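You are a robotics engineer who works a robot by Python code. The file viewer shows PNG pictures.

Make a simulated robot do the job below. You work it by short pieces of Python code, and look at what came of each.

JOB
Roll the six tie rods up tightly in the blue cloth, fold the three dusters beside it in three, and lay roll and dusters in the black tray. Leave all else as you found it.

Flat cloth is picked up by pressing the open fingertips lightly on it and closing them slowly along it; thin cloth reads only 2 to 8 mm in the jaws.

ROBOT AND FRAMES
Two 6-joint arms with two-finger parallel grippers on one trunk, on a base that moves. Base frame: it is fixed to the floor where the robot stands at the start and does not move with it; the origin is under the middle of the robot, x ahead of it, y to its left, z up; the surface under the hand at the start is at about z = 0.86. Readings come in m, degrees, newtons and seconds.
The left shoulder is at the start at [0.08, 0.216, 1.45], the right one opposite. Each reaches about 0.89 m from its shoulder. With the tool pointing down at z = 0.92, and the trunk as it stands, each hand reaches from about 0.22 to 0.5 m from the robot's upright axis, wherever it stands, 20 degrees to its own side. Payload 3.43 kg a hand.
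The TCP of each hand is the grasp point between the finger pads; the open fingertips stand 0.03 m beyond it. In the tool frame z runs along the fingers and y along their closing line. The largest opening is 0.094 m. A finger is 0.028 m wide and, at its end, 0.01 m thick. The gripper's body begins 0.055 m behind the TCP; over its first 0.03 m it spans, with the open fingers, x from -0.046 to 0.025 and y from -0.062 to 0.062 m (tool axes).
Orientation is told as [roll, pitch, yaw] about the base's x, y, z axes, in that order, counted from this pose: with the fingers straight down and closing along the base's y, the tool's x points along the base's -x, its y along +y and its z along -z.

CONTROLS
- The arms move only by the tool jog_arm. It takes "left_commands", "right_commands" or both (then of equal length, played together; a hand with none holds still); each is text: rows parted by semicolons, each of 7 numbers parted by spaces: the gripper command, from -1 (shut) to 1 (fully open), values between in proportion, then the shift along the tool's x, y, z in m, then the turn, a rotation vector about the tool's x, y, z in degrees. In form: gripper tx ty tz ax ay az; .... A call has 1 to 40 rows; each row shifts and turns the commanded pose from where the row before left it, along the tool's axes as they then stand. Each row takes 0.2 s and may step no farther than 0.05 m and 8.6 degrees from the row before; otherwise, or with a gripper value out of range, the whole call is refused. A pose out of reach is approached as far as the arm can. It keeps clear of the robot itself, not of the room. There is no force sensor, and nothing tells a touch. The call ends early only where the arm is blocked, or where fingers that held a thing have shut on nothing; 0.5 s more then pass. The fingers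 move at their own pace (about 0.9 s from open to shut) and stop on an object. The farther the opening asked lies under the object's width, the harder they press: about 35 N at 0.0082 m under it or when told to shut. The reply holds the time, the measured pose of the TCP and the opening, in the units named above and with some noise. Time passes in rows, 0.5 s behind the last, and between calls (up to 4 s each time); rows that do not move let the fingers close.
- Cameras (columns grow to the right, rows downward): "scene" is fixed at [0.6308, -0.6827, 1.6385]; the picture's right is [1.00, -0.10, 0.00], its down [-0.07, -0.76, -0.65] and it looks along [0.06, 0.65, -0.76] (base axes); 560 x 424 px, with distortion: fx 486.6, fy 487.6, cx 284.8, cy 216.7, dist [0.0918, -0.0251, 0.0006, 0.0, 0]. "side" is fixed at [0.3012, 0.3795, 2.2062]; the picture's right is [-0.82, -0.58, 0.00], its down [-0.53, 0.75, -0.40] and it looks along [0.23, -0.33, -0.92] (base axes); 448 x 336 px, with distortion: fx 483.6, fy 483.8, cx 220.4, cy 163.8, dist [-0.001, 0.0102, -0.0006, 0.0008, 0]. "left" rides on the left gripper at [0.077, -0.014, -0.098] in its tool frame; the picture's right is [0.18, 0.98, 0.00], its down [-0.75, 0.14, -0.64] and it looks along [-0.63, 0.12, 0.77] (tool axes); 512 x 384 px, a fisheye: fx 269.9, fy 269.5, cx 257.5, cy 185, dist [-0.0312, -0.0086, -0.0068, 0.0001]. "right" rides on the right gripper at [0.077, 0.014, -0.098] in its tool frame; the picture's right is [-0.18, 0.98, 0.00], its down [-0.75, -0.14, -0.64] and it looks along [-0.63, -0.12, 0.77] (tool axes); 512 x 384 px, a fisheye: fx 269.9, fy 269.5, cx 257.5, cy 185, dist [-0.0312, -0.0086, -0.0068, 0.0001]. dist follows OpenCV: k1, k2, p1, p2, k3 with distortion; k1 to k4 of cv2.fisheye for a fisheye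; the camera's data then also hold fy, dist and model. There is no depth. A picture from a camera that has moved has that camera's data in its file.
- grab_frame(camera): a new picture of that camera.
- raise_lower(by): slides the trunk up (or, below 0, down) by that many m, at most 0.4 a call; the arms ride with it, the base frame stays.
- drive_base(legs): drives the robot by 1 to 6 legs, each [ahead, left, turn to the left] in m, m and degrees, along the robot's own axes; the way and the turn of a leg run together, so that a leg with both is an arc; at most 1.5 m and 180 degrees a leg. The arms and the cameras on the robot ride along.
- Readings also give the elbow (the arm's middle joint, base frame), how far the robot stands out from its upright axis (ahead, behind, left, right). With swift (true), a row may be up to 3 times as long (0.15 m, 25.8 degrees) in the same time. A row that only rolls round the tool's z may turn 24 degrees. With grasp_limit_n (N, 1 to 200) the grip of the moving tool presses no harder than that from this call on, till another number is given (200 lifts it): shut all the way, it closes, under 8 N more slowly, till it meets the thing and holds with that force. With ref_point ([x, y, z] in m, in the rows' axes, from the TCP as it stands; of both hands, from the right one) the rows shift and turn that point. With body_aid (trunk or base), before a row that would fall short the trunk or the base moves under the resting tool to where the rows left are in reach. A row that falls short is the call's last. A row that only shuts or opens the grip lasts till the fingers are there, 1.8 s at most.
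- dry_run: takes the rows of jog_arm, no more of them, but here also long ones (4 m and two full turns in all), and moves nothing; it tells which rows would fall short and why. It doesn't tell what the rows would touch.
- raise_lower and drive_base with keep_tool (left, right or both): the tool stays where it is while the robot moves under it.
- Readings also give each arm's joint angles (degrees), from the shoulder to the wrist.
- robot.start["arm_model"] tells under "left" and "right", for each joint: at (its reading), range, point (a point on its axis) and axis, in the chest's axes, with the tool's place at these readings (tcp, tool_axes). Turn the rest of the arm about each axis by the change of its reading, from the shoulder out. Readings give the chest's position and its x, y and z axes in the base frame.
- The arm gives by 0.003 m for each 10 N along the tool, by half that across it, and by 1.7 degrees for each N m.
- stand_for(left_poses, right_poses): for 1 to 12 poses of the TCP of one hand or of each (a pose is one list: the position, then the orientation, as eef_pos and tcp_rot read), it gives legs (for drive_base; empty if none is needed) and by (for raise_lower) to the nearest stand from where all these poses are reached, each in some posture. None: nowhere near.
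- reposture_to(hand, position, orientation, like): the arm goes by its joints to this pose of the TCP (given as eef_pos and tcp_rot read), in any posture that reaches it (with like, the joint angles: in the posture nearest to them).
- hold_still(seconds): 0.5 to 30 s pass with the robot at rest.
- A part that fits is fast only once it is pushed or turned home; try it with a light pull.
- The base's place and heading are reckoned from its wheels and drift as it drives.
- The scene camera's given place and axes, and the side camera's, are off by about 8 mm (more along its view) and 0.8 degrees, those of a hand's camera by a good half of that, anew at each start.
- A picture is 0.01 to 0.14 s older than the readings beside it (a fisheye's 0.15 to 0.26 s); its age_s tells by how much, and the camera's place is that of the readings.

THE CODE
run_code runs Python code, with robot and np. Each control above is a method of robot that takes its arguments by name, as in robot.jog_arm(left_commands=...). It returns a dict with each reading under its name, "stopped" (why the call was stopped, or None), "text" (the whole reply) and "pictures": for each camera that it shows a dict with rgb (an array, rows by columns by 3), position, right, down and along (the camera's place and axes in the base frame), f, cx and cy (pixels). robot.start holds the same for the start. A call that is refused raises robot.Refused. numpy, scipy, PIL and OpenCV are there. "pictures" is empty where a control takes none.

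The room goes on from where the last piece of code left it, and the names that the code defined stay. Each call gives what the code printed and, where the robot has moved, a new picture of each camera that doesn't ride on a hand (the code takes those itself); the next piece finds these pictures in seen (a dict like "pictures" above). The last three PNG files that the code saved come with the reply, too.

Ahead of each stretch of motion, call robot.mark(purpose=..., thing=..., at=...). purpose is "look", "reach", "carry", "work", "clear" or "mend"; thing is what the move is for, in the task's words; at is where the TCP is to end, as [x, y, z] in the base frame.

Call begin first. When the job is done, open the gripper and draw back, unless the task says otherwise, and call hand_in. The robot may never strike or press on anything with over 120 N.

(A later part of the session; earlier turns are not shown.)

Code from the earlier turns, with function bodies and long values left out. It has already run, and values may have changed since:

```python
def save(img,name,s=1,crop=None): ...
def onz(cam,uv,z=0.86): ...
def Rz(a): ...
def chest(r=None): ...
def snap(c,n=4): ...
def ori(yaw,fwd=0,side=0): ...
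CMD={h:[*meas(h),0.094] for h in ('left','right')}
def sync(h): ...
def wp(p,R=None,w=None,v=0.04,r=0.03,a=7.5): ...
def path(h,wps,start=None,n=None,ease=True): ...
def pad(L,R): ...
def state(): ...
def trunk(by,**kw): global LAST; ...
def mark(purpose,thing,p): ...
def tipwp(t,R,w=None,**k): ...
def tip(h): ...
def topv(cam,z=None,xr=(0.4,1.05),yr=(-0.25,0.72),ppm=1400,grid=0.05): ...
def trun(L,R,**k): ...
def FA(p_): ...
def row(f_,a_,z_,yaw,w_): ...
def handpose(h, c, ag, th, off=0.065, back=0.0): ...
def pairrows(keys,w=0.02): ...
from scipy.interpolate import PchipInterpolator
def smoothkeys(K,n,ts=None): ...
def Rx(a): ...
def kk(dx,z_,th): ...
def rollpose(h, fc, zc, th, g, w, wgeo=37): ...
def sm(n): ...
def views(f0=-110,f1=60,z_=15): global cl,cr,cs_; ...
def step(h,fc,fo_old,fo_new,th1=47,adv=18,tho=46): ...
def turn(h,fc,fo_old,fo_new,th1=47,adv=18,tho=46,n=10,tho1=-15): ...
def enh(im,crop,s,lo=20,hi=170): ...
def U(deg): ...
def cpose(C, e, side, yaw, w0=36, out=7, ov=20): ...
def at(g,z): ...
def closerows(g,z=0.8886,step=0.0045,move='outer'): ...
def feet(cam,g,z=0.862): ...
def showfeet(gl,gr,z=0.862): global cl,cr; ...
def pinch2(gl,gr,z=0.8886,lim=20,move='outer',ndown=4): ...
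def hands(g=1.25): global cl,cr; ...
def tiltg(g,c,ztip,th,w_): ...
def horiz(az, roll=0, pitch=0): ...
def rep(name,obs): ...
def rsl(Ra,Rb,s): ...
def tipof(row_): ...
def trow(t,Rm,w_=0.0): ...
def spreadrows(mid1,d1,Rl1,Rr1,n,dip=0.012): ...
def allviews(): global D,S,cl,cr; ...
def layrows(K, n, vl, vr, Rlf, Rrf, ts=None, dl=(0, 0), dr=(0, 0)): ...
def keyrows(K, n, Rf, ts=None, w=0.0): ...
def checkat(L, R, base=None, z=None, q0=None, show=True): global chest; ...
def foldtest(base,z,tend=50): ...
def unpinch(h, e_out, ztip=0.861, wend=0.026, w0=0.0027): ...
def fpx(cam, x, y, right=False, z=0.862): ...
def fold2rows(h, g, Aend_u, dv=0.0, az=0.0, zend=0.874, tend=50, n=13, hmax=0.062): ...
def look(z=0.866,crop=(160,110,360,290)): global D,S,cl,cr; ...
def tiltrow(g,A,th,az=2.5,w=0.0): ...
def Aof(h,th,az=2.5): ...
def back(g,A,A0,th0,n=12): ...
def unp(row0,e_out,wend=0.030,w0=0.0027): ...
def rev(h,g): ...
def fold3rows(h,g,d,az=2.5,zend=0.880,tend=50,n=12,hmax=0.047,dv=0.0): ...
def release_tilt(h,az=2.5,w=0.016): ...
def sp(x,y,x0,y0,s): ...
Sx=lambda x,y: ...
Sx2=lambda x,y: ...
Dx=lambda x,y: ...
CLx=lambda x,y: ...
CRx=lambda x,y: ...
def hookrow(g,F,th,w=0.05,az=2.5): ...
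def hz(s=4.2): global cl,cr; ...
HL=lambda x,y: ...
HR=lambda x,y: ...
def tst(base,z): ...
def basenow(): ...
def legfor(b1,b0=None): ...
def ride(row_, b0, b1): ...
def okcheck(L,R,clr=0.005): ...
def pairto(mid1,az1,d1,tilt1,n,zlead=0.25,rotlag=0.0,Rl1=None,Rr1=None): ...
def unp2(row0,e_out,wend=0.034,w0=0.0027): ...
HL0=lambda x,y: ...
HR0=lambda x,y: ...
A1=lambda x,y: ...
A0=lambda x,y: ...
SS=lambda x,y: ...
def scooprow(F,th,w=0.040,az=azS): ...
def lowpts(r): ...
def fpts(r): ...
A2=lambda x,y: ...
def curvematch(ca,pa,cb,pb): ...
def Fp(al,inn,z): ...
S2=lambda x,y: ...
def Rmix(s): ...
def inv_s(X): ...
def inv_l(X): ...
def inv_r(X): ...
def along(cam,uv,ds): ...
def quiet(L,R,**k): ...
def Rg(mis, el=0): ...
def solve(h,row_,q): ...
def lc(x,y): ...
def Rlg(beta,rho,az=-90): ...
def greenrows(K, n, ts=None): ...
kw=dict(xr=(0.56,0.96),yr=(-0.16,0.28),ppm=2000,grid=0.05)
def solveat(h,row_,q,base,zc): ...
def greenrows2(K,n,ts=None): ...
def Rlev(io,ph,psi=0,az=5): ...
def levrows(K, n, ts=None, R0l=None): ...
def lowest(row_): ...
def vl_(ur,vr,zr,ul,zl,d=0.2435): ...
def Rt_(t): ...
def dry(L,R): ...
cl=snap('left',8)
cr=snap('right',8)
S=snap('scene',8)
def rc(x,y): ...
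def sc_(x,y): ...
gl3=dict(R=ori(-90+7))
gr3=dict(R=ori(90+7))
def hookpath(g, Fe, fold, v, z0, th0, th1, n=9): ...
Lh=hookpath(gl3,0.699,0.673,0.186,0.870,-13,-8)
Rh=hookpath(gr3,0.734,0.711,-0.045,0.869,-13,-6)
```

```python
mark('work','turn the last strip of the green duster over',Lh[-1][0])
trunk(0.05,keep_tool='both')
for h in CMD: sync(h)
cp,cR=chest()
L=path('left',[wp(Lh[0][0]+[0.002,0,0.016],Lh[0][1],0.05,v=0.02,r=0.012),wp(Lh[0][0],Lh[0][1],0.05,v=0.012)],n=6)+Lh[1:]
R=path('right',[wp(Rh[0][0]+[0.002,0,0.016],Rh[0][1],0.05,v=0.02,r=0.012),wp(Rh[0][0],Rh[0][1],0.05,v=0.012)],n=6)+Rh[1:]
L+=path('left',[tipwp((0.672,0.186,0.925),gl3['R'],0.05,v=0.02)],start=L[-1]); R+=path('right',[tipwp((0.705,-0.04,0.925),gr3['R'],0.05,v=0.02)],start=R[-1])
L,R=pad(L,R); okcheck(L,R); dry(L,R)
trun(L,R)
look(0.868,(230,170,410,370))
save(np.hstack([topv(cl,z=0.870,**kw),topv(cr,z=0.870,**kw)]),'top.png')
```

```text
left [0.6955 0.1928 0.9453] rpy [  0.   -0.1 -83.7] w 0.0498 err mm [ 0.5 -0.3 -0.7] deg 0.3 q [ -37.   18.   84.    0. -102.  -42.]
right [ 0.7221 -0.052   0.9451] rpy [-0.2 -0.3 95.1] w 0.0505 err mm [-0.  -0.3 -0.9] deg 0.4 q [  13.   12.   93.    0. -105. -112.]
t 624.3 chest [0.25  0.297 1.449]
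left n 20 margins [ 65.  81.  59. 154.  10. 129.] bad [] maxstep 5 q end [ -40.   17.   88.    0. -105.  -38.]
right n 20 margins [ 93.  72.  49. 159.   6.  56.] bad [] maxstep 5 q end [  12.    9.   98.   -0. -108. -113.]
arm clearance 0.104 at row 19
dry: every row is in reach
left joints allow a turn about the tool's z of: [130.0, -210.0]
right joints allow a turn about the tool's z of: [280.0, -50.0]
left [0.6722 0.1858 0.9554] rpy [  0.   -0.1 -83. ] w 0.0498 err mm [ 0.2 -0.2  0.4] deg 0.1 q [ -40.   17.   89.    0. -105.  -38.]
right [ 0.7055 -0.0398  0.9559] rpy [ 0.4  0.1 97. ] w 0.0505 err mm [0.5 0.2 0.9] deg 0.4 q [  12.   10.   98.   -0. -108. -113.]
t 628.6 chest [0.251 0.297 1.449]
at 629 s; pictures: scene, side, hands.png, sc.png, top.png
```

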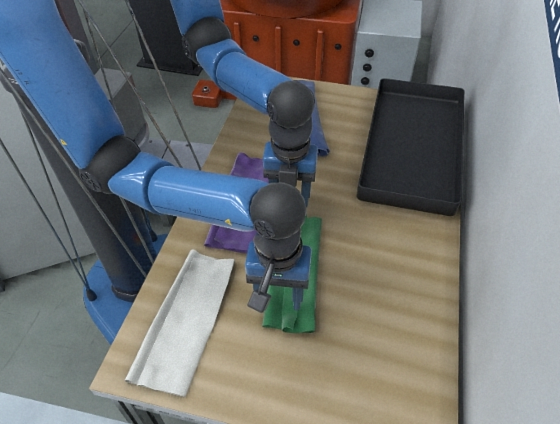

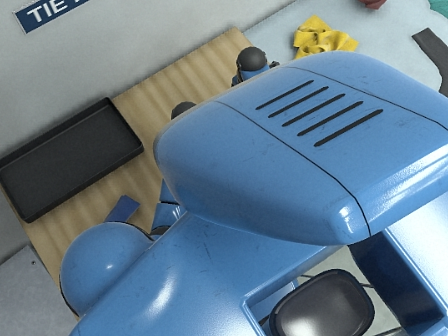

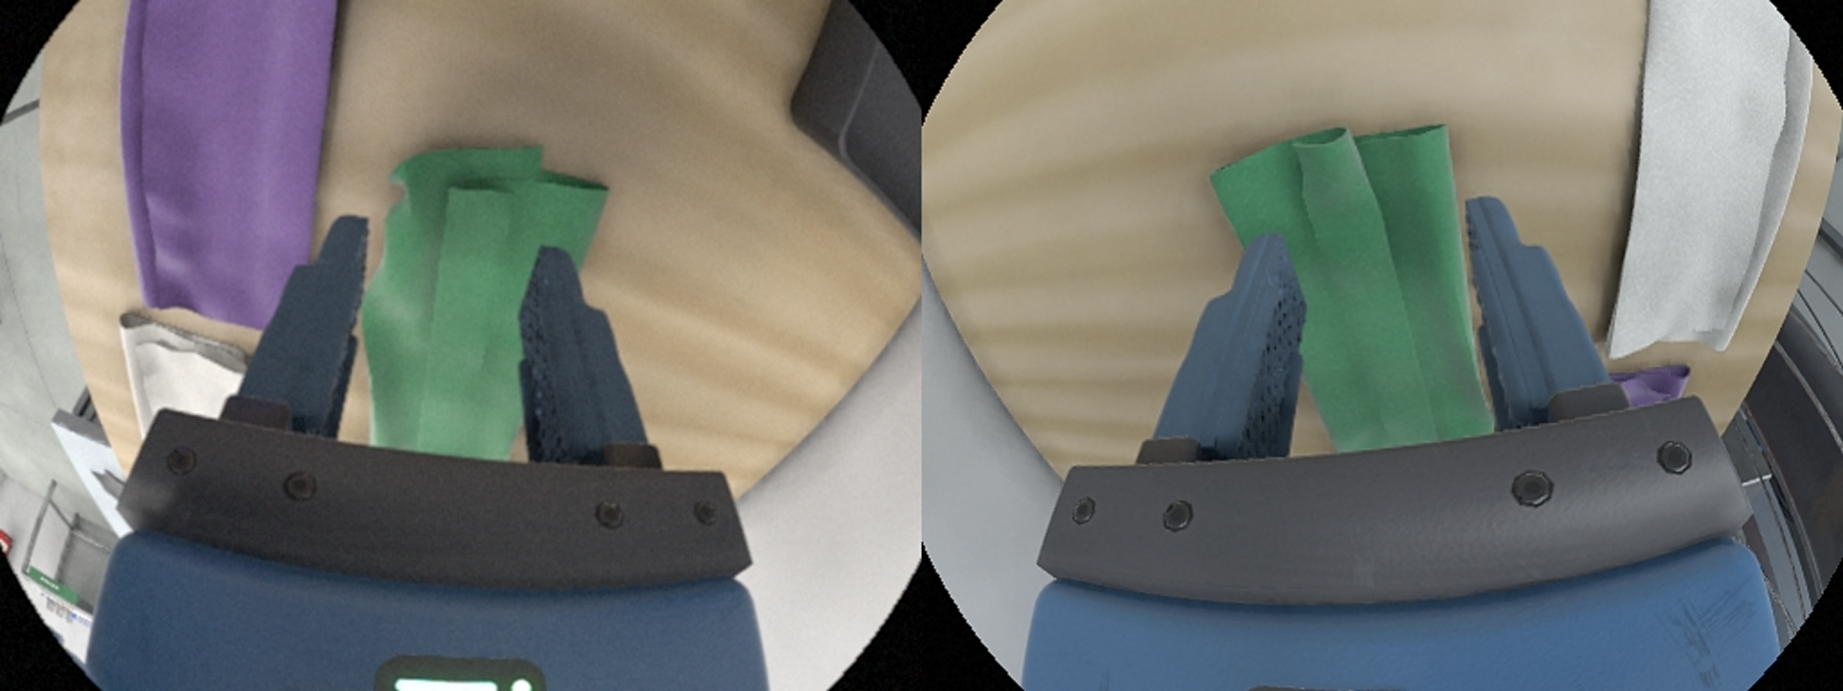

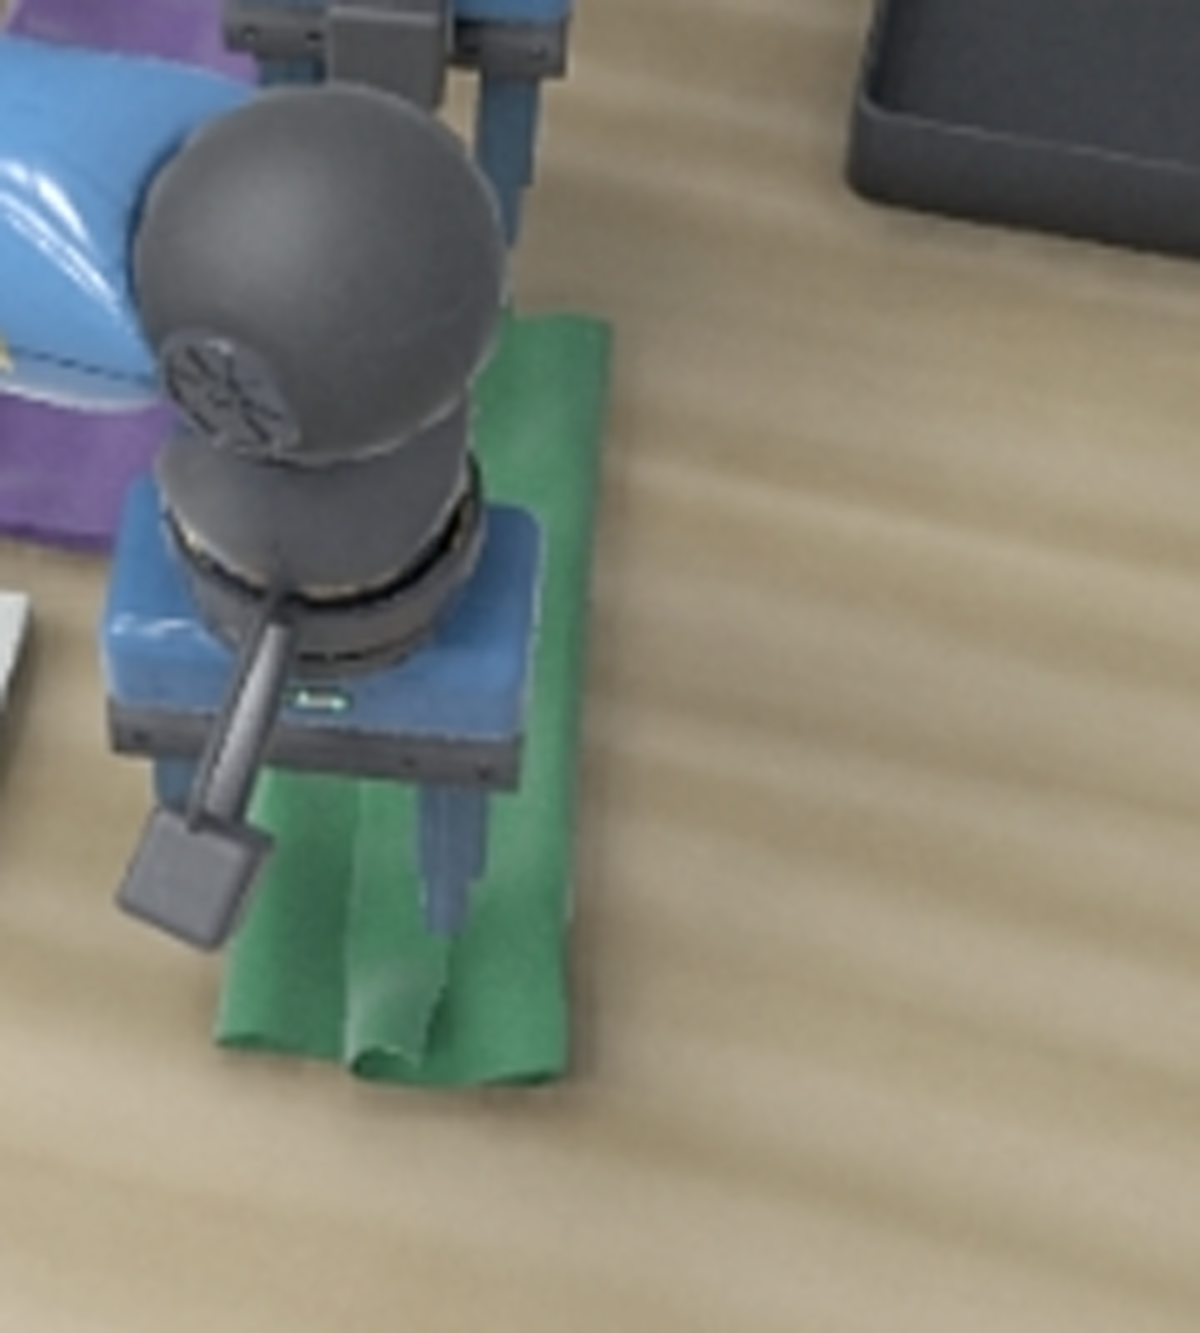

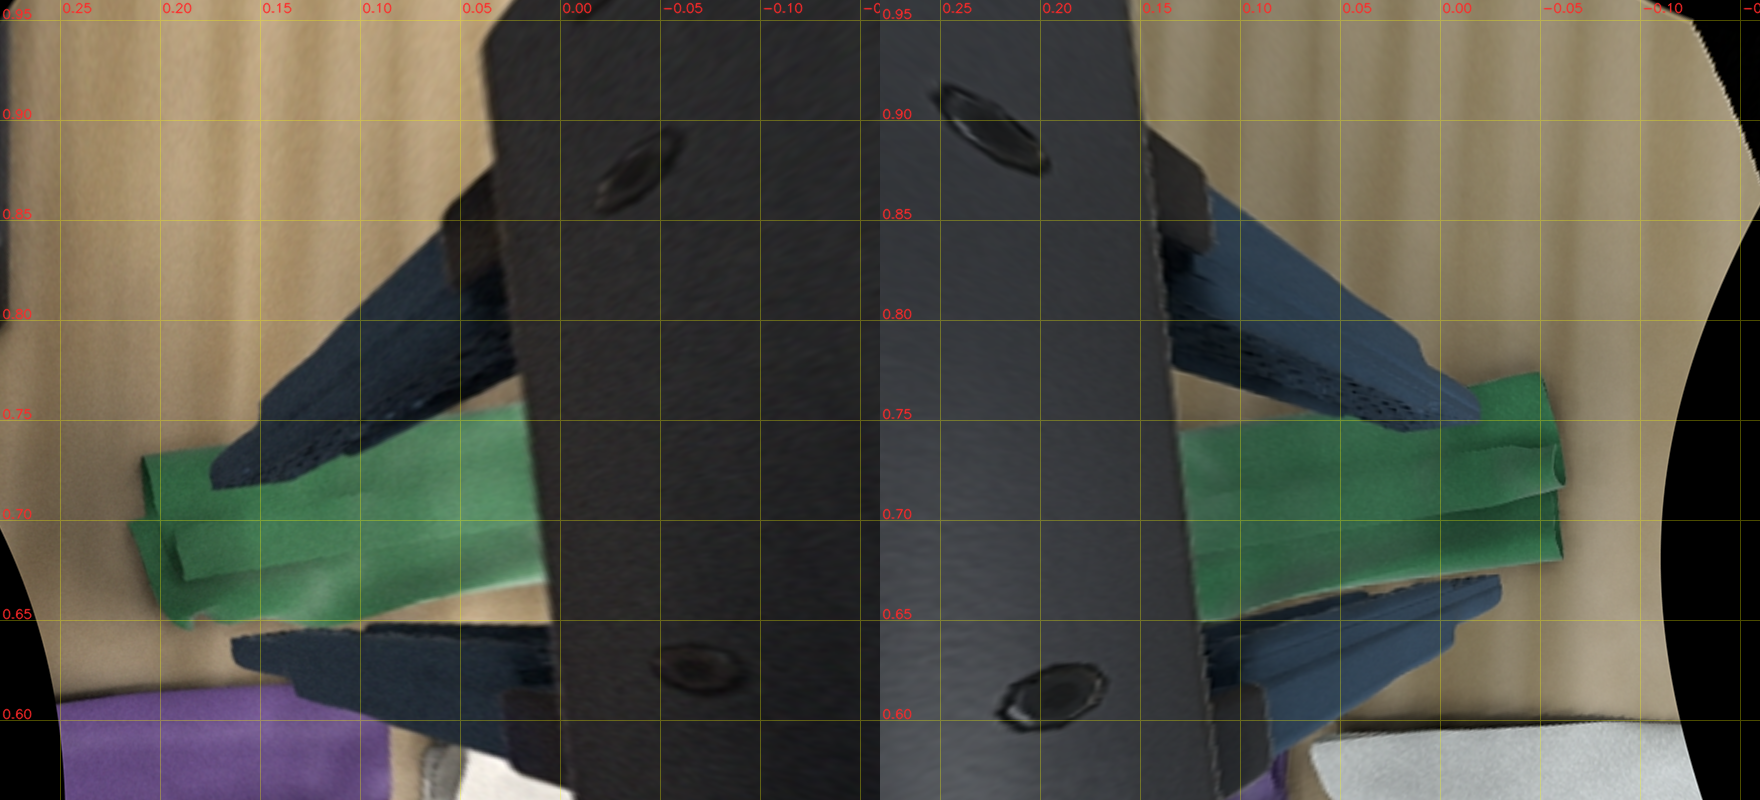

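```python
cl0,cr0=snap('left',6),snap('right',6)
f7=U(7)
Fl=np.array([0.703,0.184,0.8675]); Fr=np.array([0.745,-0.0425,0.8670])
rl=hookrow(gl3,Fl,-2,w=0.064,az=7); rr=hookrow(gr3,Fr,-2,w=0.072,az=7)
L=path('left',[wp(rl[0]+[0.002,0,0.018],rl[1],rl[2],v=0.02,r=0.012),wp(rl[0],rl[1],rl[2],v=0.01)],n=7)
R=path('right',[wp(rr[0]+[0.002,0,0.018],rr[1],rr[2],v=0.02,r=0.012),wp(rr[0],rr[1],rr[2],v=0.01)],n=7)
L,R=pad(L,R); okcheck(L,R); dry(L,R)
mark('mend','turned-back strip of the green duster',L[-1][0])
trun(L,R)
cl=snap('left',8); cr=snap('right',8); S=snap('scene',8)
save(enh(cl['rgb'],(160,80,380,200),8,10,160),'a.png')
save(enh(cr['rgb'],(140,80,360,200),8,10,160),'b.png')
save(enh(S['rgb'],(255,300,330,345),18,20,180),'c.png')
```

```text
left n 7 margins [ 67.  83.  60. 162.  11. 133.] bad [] maxstep 3 q end [-40.  18.  77.   2. -96. -38.]
right n 7 margins [ 95.  76.  50. 163.   8.  58.] bad [] maxstep 3 q end [  12.   11.   87.   -1.  -99. -114.]
arm clearance 0.103 at row 6
dry: every row is in reach
left joints allow a turn about the tool's z of: [130.0, -210.0]
right joints allow a turn about the tool's z of: [280.0, -50.0]
left [0.6724 0.1797 0.8989] rpy [ -1.8   0.  -83. ] w 0.0642 err mm [ 0.1 -0.5  0.3] deg 0.2 q [-40.  18.  77.   1. -96. -38.]
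right [ 0.7099 -0.0464  0.8996] rpy [ 1.9  0.1 97. ] w 0.0711 err mm [-0.5  0.4  1.4] deg 0.1 q [  12.   10.   87.   -1.  -99. -114.]
t 631.1 chest [0.251 0.297 1.449]
at 631 s; pictures: scene, side, a.png, b.png, c.png
```

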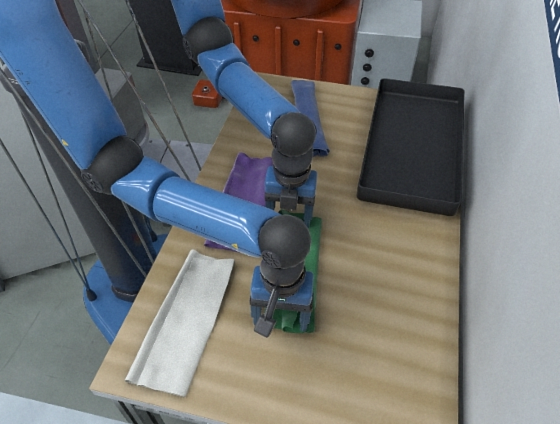

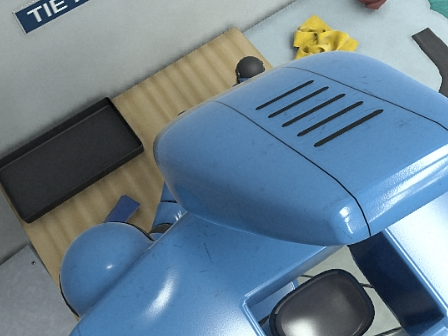

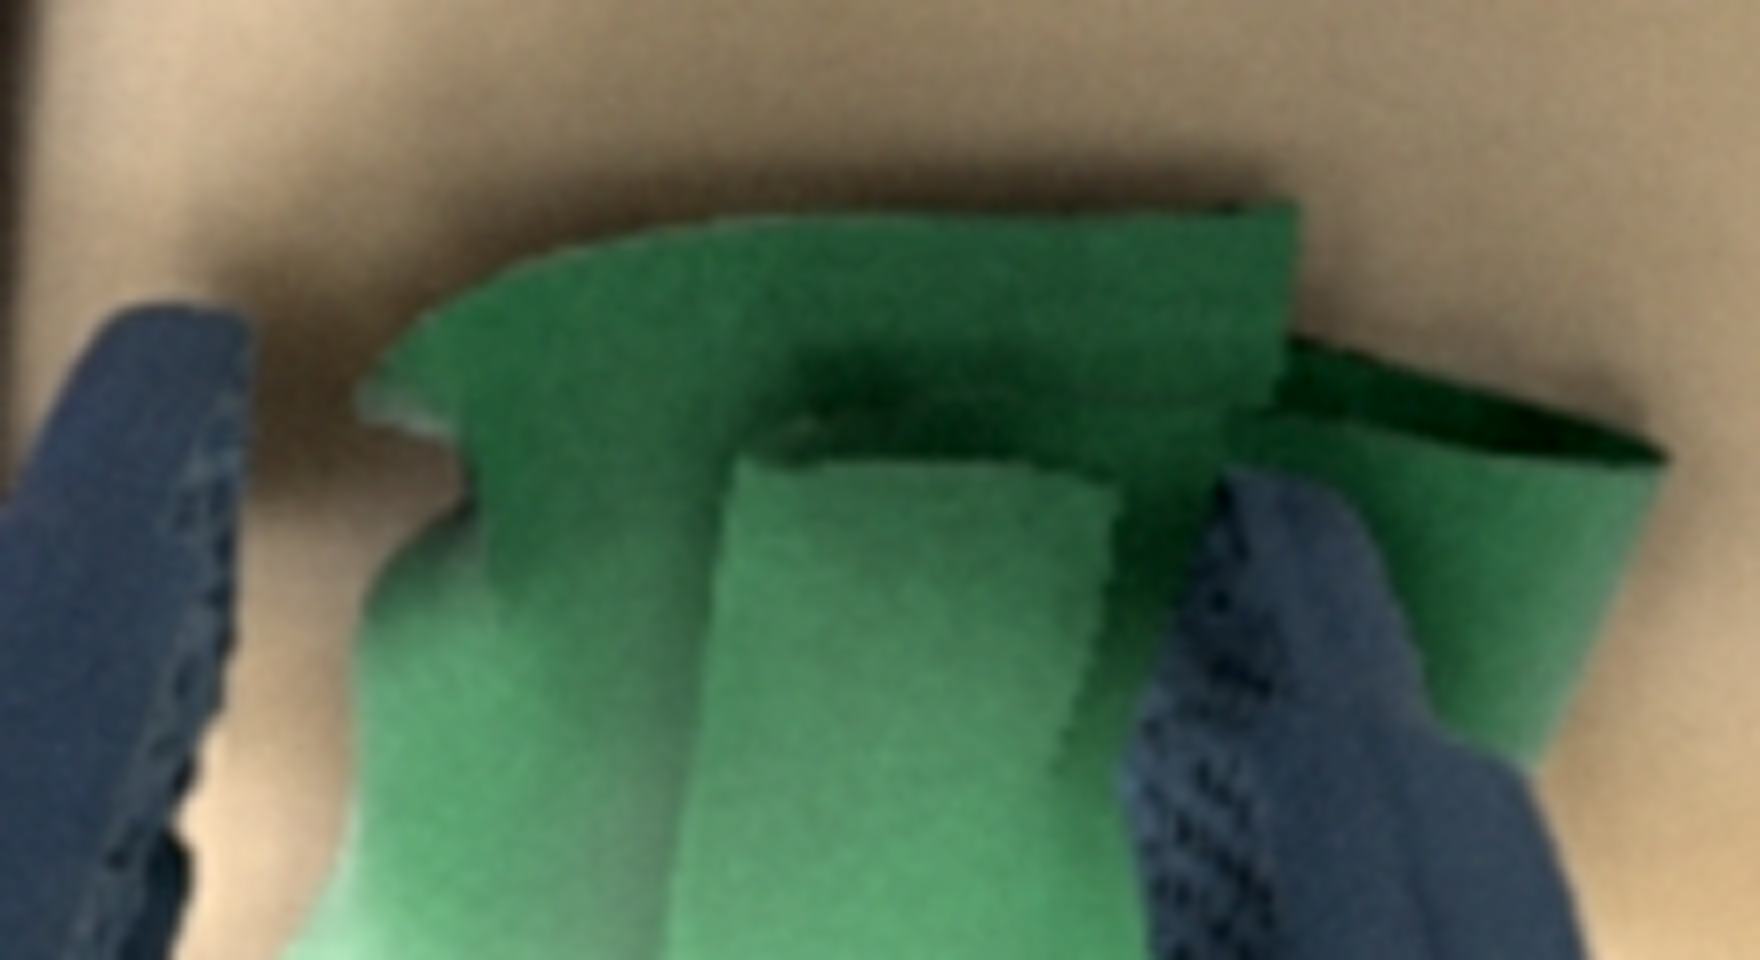

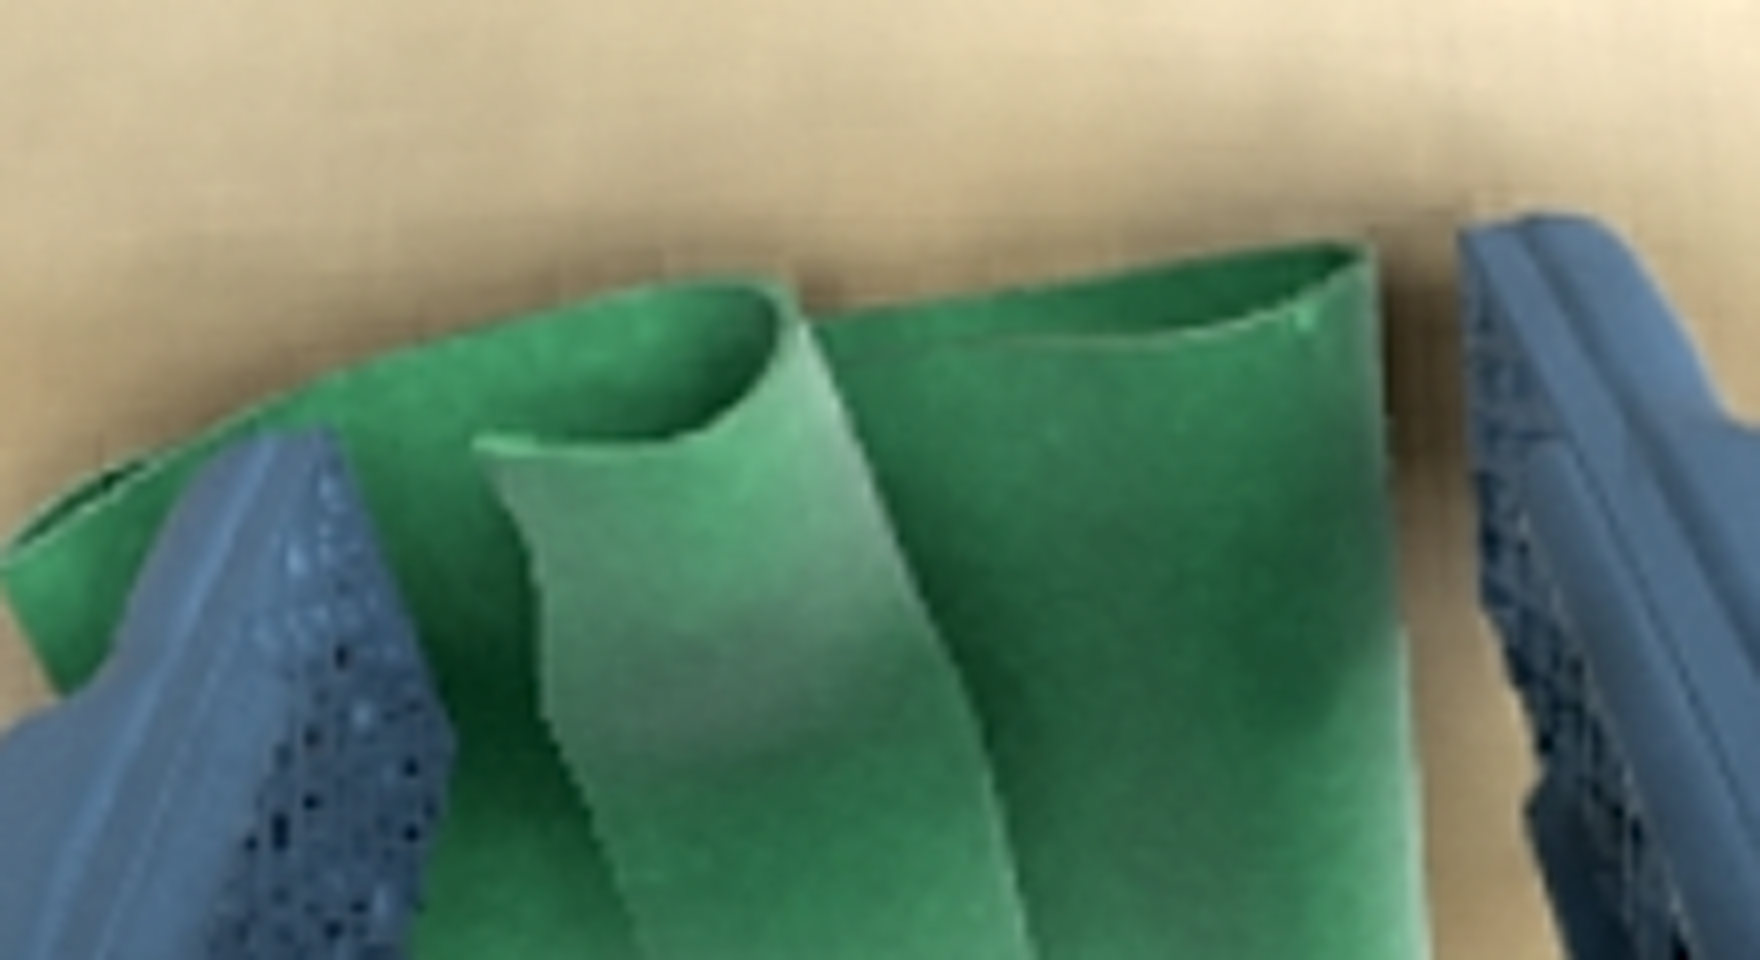

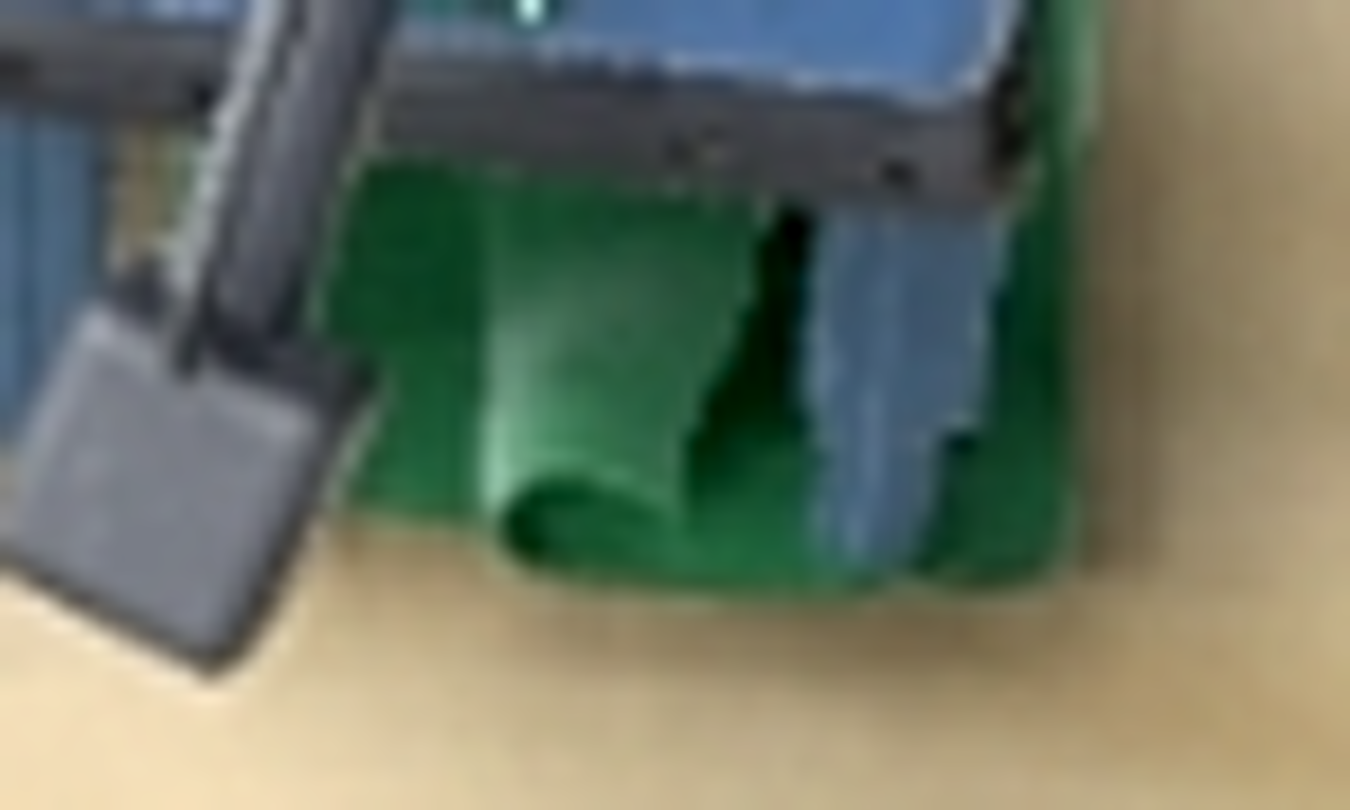

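```python
print(Fl,Fr,gl3,gr3)
state()
```

```text
[0.703  0.184  0.8675] [ 0.745  -0.0425  0.867 ] {'R': array([[-0.1219,  0.9925,  0.    ],
       [ 0.9925,  0.1219,  0.    ],
       [ 0.    ,  0.    , -1.    ]])} {'R': array([[ 0.1219, -0.9925,  0.    ],
       [-0.9925, -0.1219,  0.    ],
       [ 0.    ,  0.    , -1.    ]])}
left [0.6724 0.1797 0.8989] rpy [ -1.8   0.  -83. ] w 0.0642 err mm [ 0.1 -0.5  0.3] deg 0.2 q [-40.  18.  77.   1. -96. -38.]
right [ 0.7099 -0.0464  0.8996] rpy [ 1.9  0.1 97. ] w 0.0711 err mm [-0.5  0.4  1.4] deg 0.1 q [  12.   10.   87.   -1.  -99. -114.]
t 631.1 chest [0.251 0.297 1.449]
at 631 s; pictures: none, as the robot has not moved
```

```python
hands()
sc=snap('scene',4)
save(enh(sc['rgb'],(180,120,440,330),4,10,220),'s.png')
```

```text
at 631 s; pictures: hands.png, s.png
```

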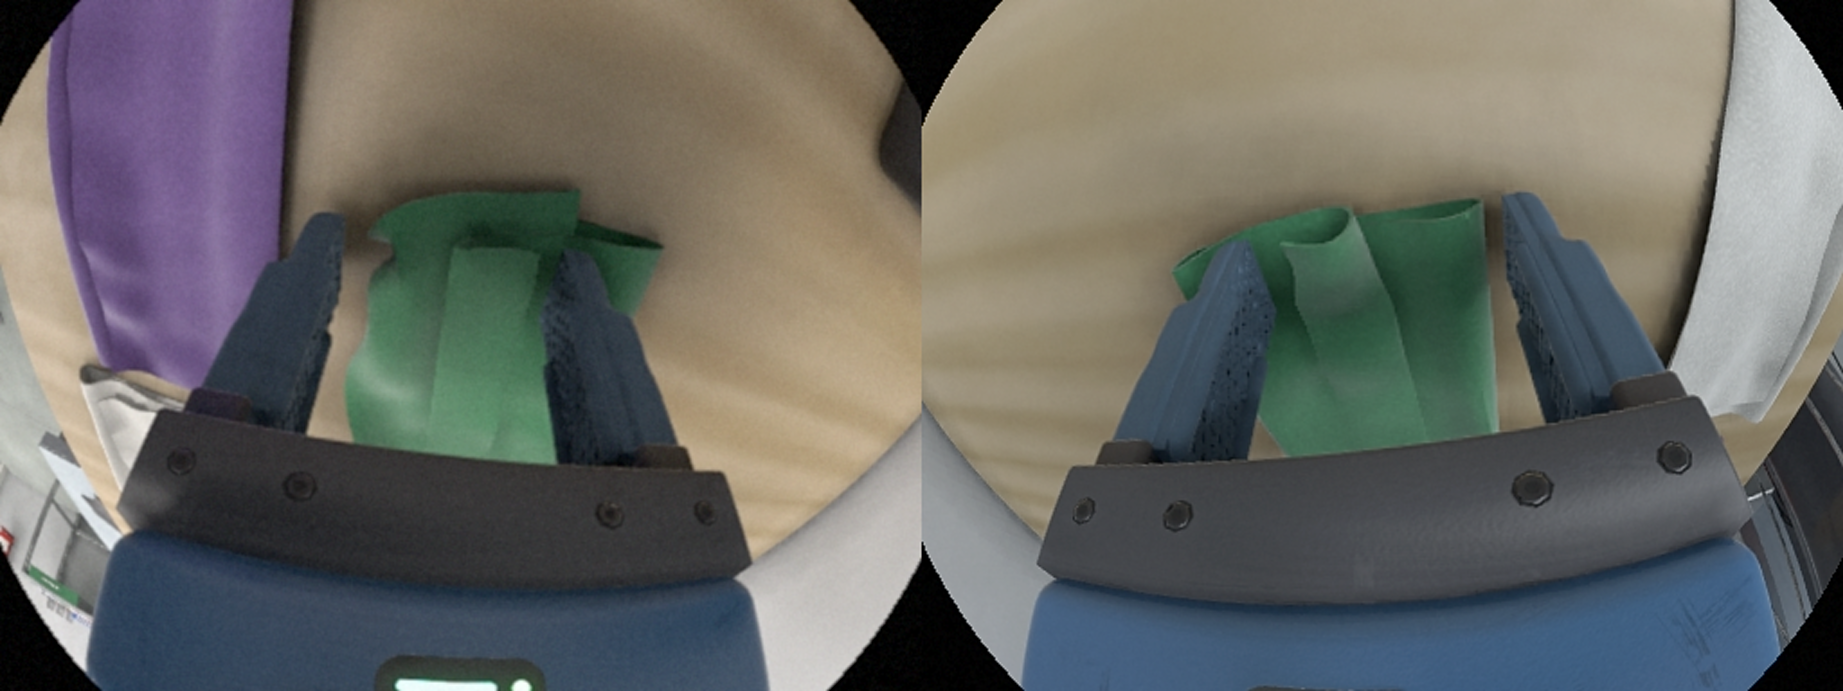

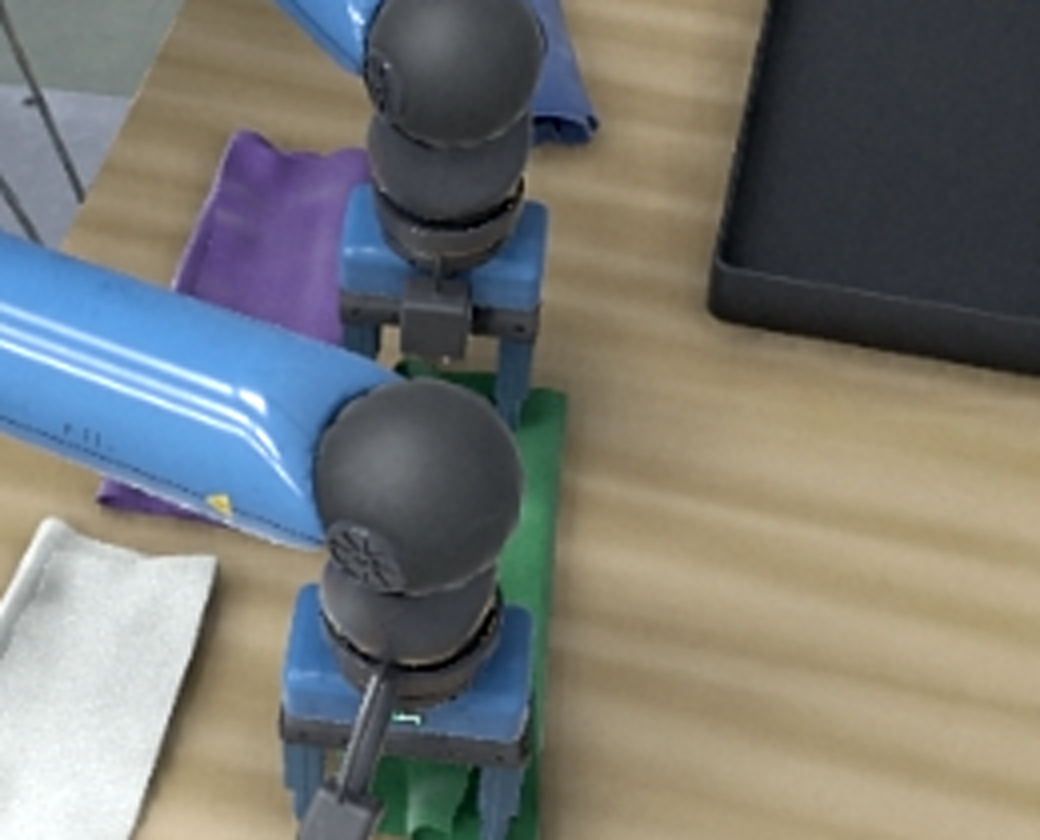

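```python
f7=U(7)
n=6
L=[];R=[]
for i in range(1,n+1):
    s=i/n; d=0.021*sm(s) if False else 0.021*s
    th=-2-6*s
    L.append(hookrow(gl3,np.array([Fl[0],Fl[1],0.8675+0.0008*min(1,2*s)])-f7*d,th,w=0.064,az=7))
    R.append(hookrow(gr3,np.array([Fr[0],Fr[1],0.867+0.0014*min(1,3*s)])-f7*d,th,w=0.072,az=7))
dry(L,R)
mark('work','green duster: turn its last strip over',L[-1][0])
trun(L,R)
Fl2=np.array([Fl[0],Fl[1],0.8683])-f7*0.021; Fr2=np.array([Fr[0],Fr[1],0.8684])-f7*0.021
hands()
```

```text
dry: every row is in reach
left joints allow a turn about the tool's z of: [130.0, -210.0]
right joints allow a turn about the tool's z of: [280.0, -50.0]
left [0.6544 0.1776 0.9029] rpy [ -8.1  -0.2 -83. ] w 0.0642 err mm [-0.5 -0.5  0.4] deg 0.2 q [ -39.   18.   77.    6. -100.  -38.]
right [ 0.6921 -0.049   0.9047] rpy [ 8.2  0.2 97.1] w 0.0711 err mm [-0.9 -0.1  1.6] deg 0.3 q [  12.   11.   87.   -4. -105. -114.]
t 632.8 chest [0.25  0.297 1.449]
at 633 s; pictures: scene, side, hands.png
```

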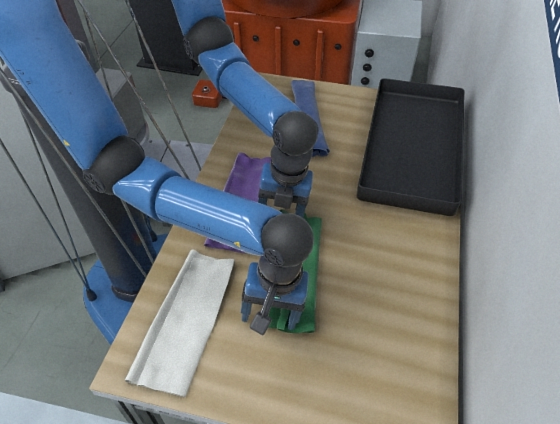

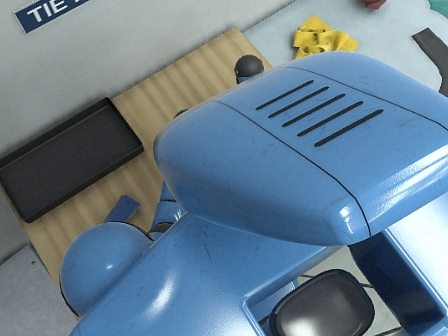

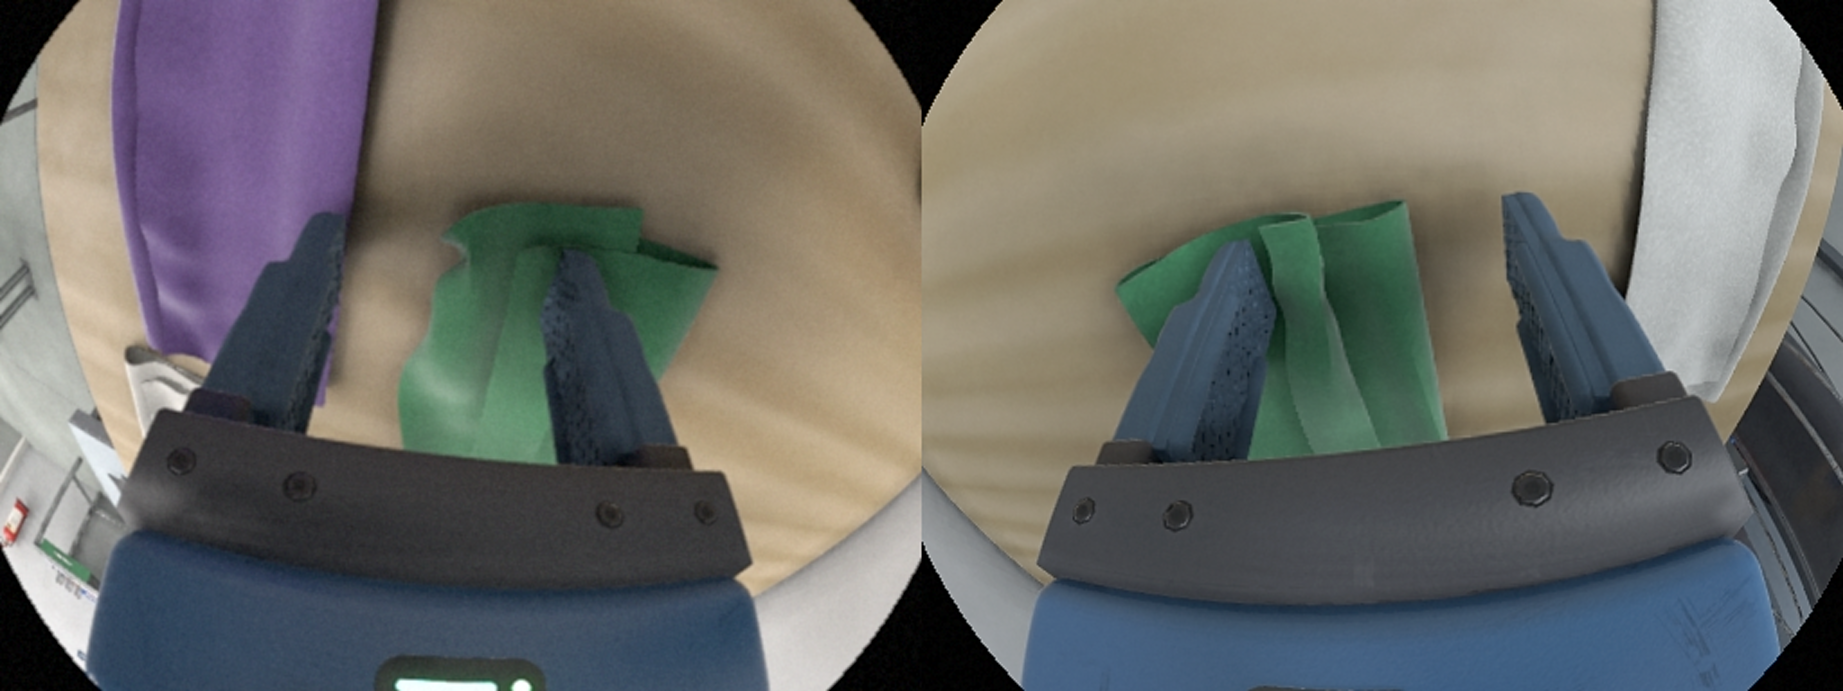

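```python
cl=snap('left',5); cr=snap('right',5)
save(np.hstack([enh(cl['rgb'],(210,90,410,270),4.5,10,150),enh(cr['rgb'],(100,90,300,270),4.5,10,150)]),'hands.png')
```

```text
at 633 s; pictures: hands.png
```

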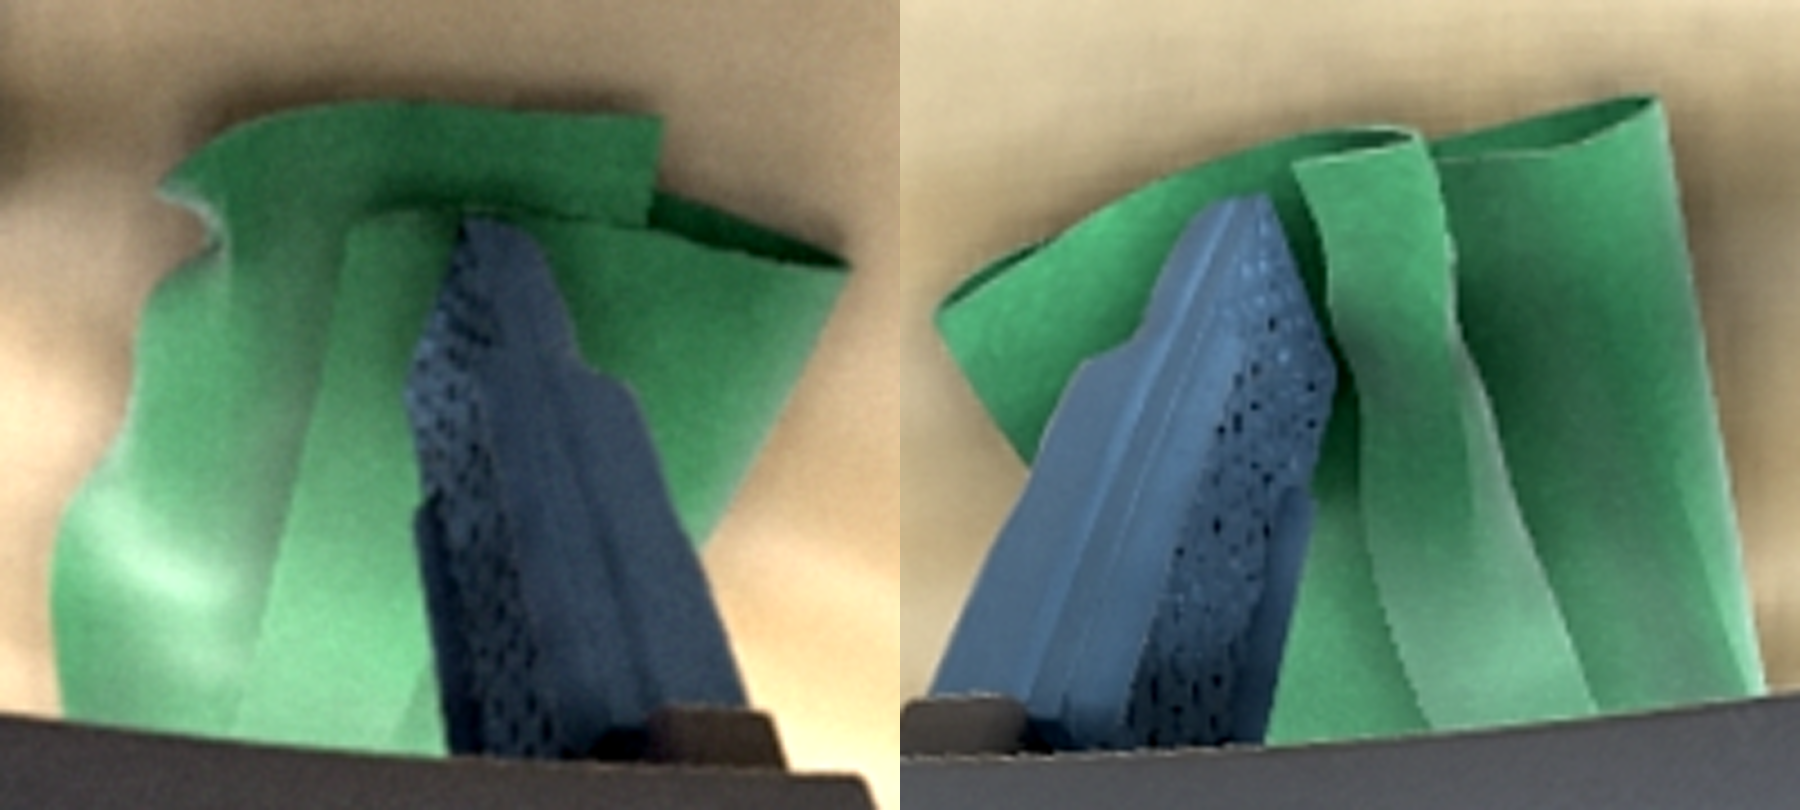

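```python
f10=U(10.6); l10=U(100.6)
n=6; R=[]
for i in range(1,n+1):
    s=i/n
    F=Fr2-f7*0.019*min(1,s*1.1)+l10*0.010*s*s+np.array([0,0,0.0016*s])
    R.append(hookrow(gr3,F,-8-2*s,w=0.072,az=7))
Fr3=F.copy()
pL=CMD['left'][0]
L=path('left',[wp(pL+[0.002,0,0.02],None,None,v=0.012,r=0.012),wp(pL+[0.0,0.025,0.05],None,None,v=0.015)],n=n)
print(len(L),Fr3)
dry(L,R)
mark('work','green duster: turn its last strip over',R[-1][0])
trun(L,R)
cl=snap('left',4); cr=snap('right',4)
save(np.hstack([enh(cl['rgb'],(140,100,400,300),3.5,10,170),enh(cr['rgb'],(80,80,340,280),3.5,10,170)]),'hands.png')
```

```text
6 [ 0.7035 -0.0375  0.87  ]
dry: every row is in reach
left joints allow a turn about the tool's z of: [130.0, -210.0]
right joints allow a turn about the tool's z of: [280.0, -50.0]
left [0.6546 0.2034 0.9524] rpy [ -8.1  -0.2 -83. ] w 0.0642 err mm [-0.2  0.3 -0.1] deg 0.2 q [ -37.   16.   89.    7. -110.  -39.]
right [ 0.6725 -0.0408  0.9068] rpy [10.2  0.1 97.1] w 0.0711 err mm [-0.9  0.4  1. ] deg 0.2 q [  11.    9.   90.   -4. -108. -114.]
t 634.4 chest [0.251 0.298 1.449]
at 634 s; pictures: scene, side, hands.png
```

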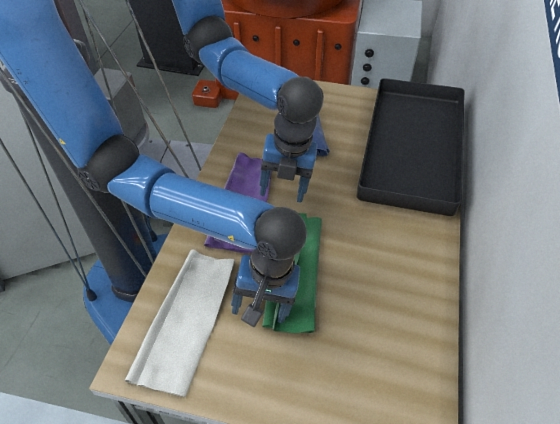

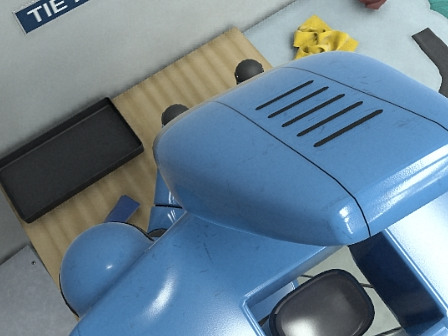

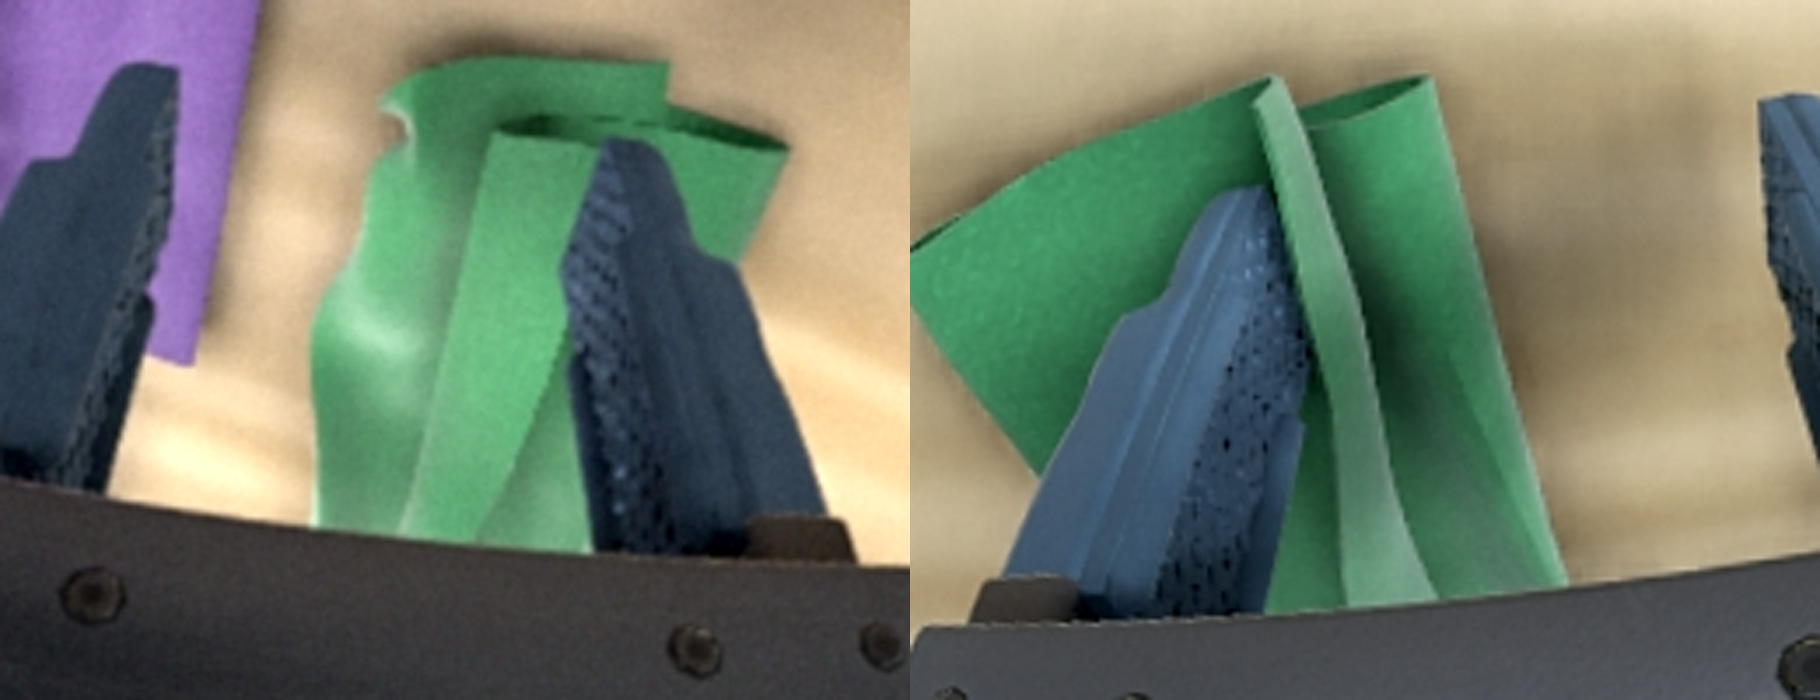

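```python
def ploughrow(F,az,th=-10,w=0.072):
    return hookrow({'R':Rz(az-7)@gr3['R']},F,th,w=w,az=az)
uf=lambda v:0.715-(v+0.045)*0.187
K=np.array([[0.7035,-0.0375,7],[0.699,-0.032,-3],[0.696,-0.022,-15],[uf(-0.005)-0.014,-0.005,-24],[uf(0.02)-0.014,0.02,-24.4],[uf(0.045)-0.014,0.045,-24.4],[uf(0.07)-0.014,0.07,-24.4]])
tt=np.array([0,2,4,6,8.3,10.6,13]); Q=PchipInterpolator(tt,K)(np.arange(1,14))
R=[ploughrow([q[0],q[1],0.870],q[2]) for q in Q]
pL=CMD['left'][0]
L=path('left',[wp([0.655,0.275,0.965],None,None,v=0.015)],n=13)
dry(L,R)
mark('work','green duster: turn its last strip over',R[-1][0])
trun(L,R)
cl=snap('left',4); cr=snap('right',4)
save(np.hstack([enh(cl['rgb'],(140,100,400,300),3.5,10,170),enh(cr['rgb'],(60,20,400,282),2.672,10,170)[:700]]),'hands.png')
```

```text
dry: every row is in reach
left joints allow a turn about the tool's z of: [120.0, -210.0]
right joints allow a turn about the tool's z of: [230.0, -100.0]
left [0.6551 0.2754 0.9645] rpy [ -8.1  -0.2 -83. ] w 0.0642 err mm [ 0.1  0.4 -0.5] deg 0.2 q [ -29.    9.  100.    6. -115.  -47.]
right [0.6509 0.083  0.9072] rpy [10.2  0.3 65.4] w 0.0711 err mm [-1.1  0.5  1.4] deg 0.4 q [  -4.    2.   98.    4. -110.  -66.]
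t 637.6 chest [0.25  0.297 1.449]
at 638 s; pictures: scene, side, hands.png
```

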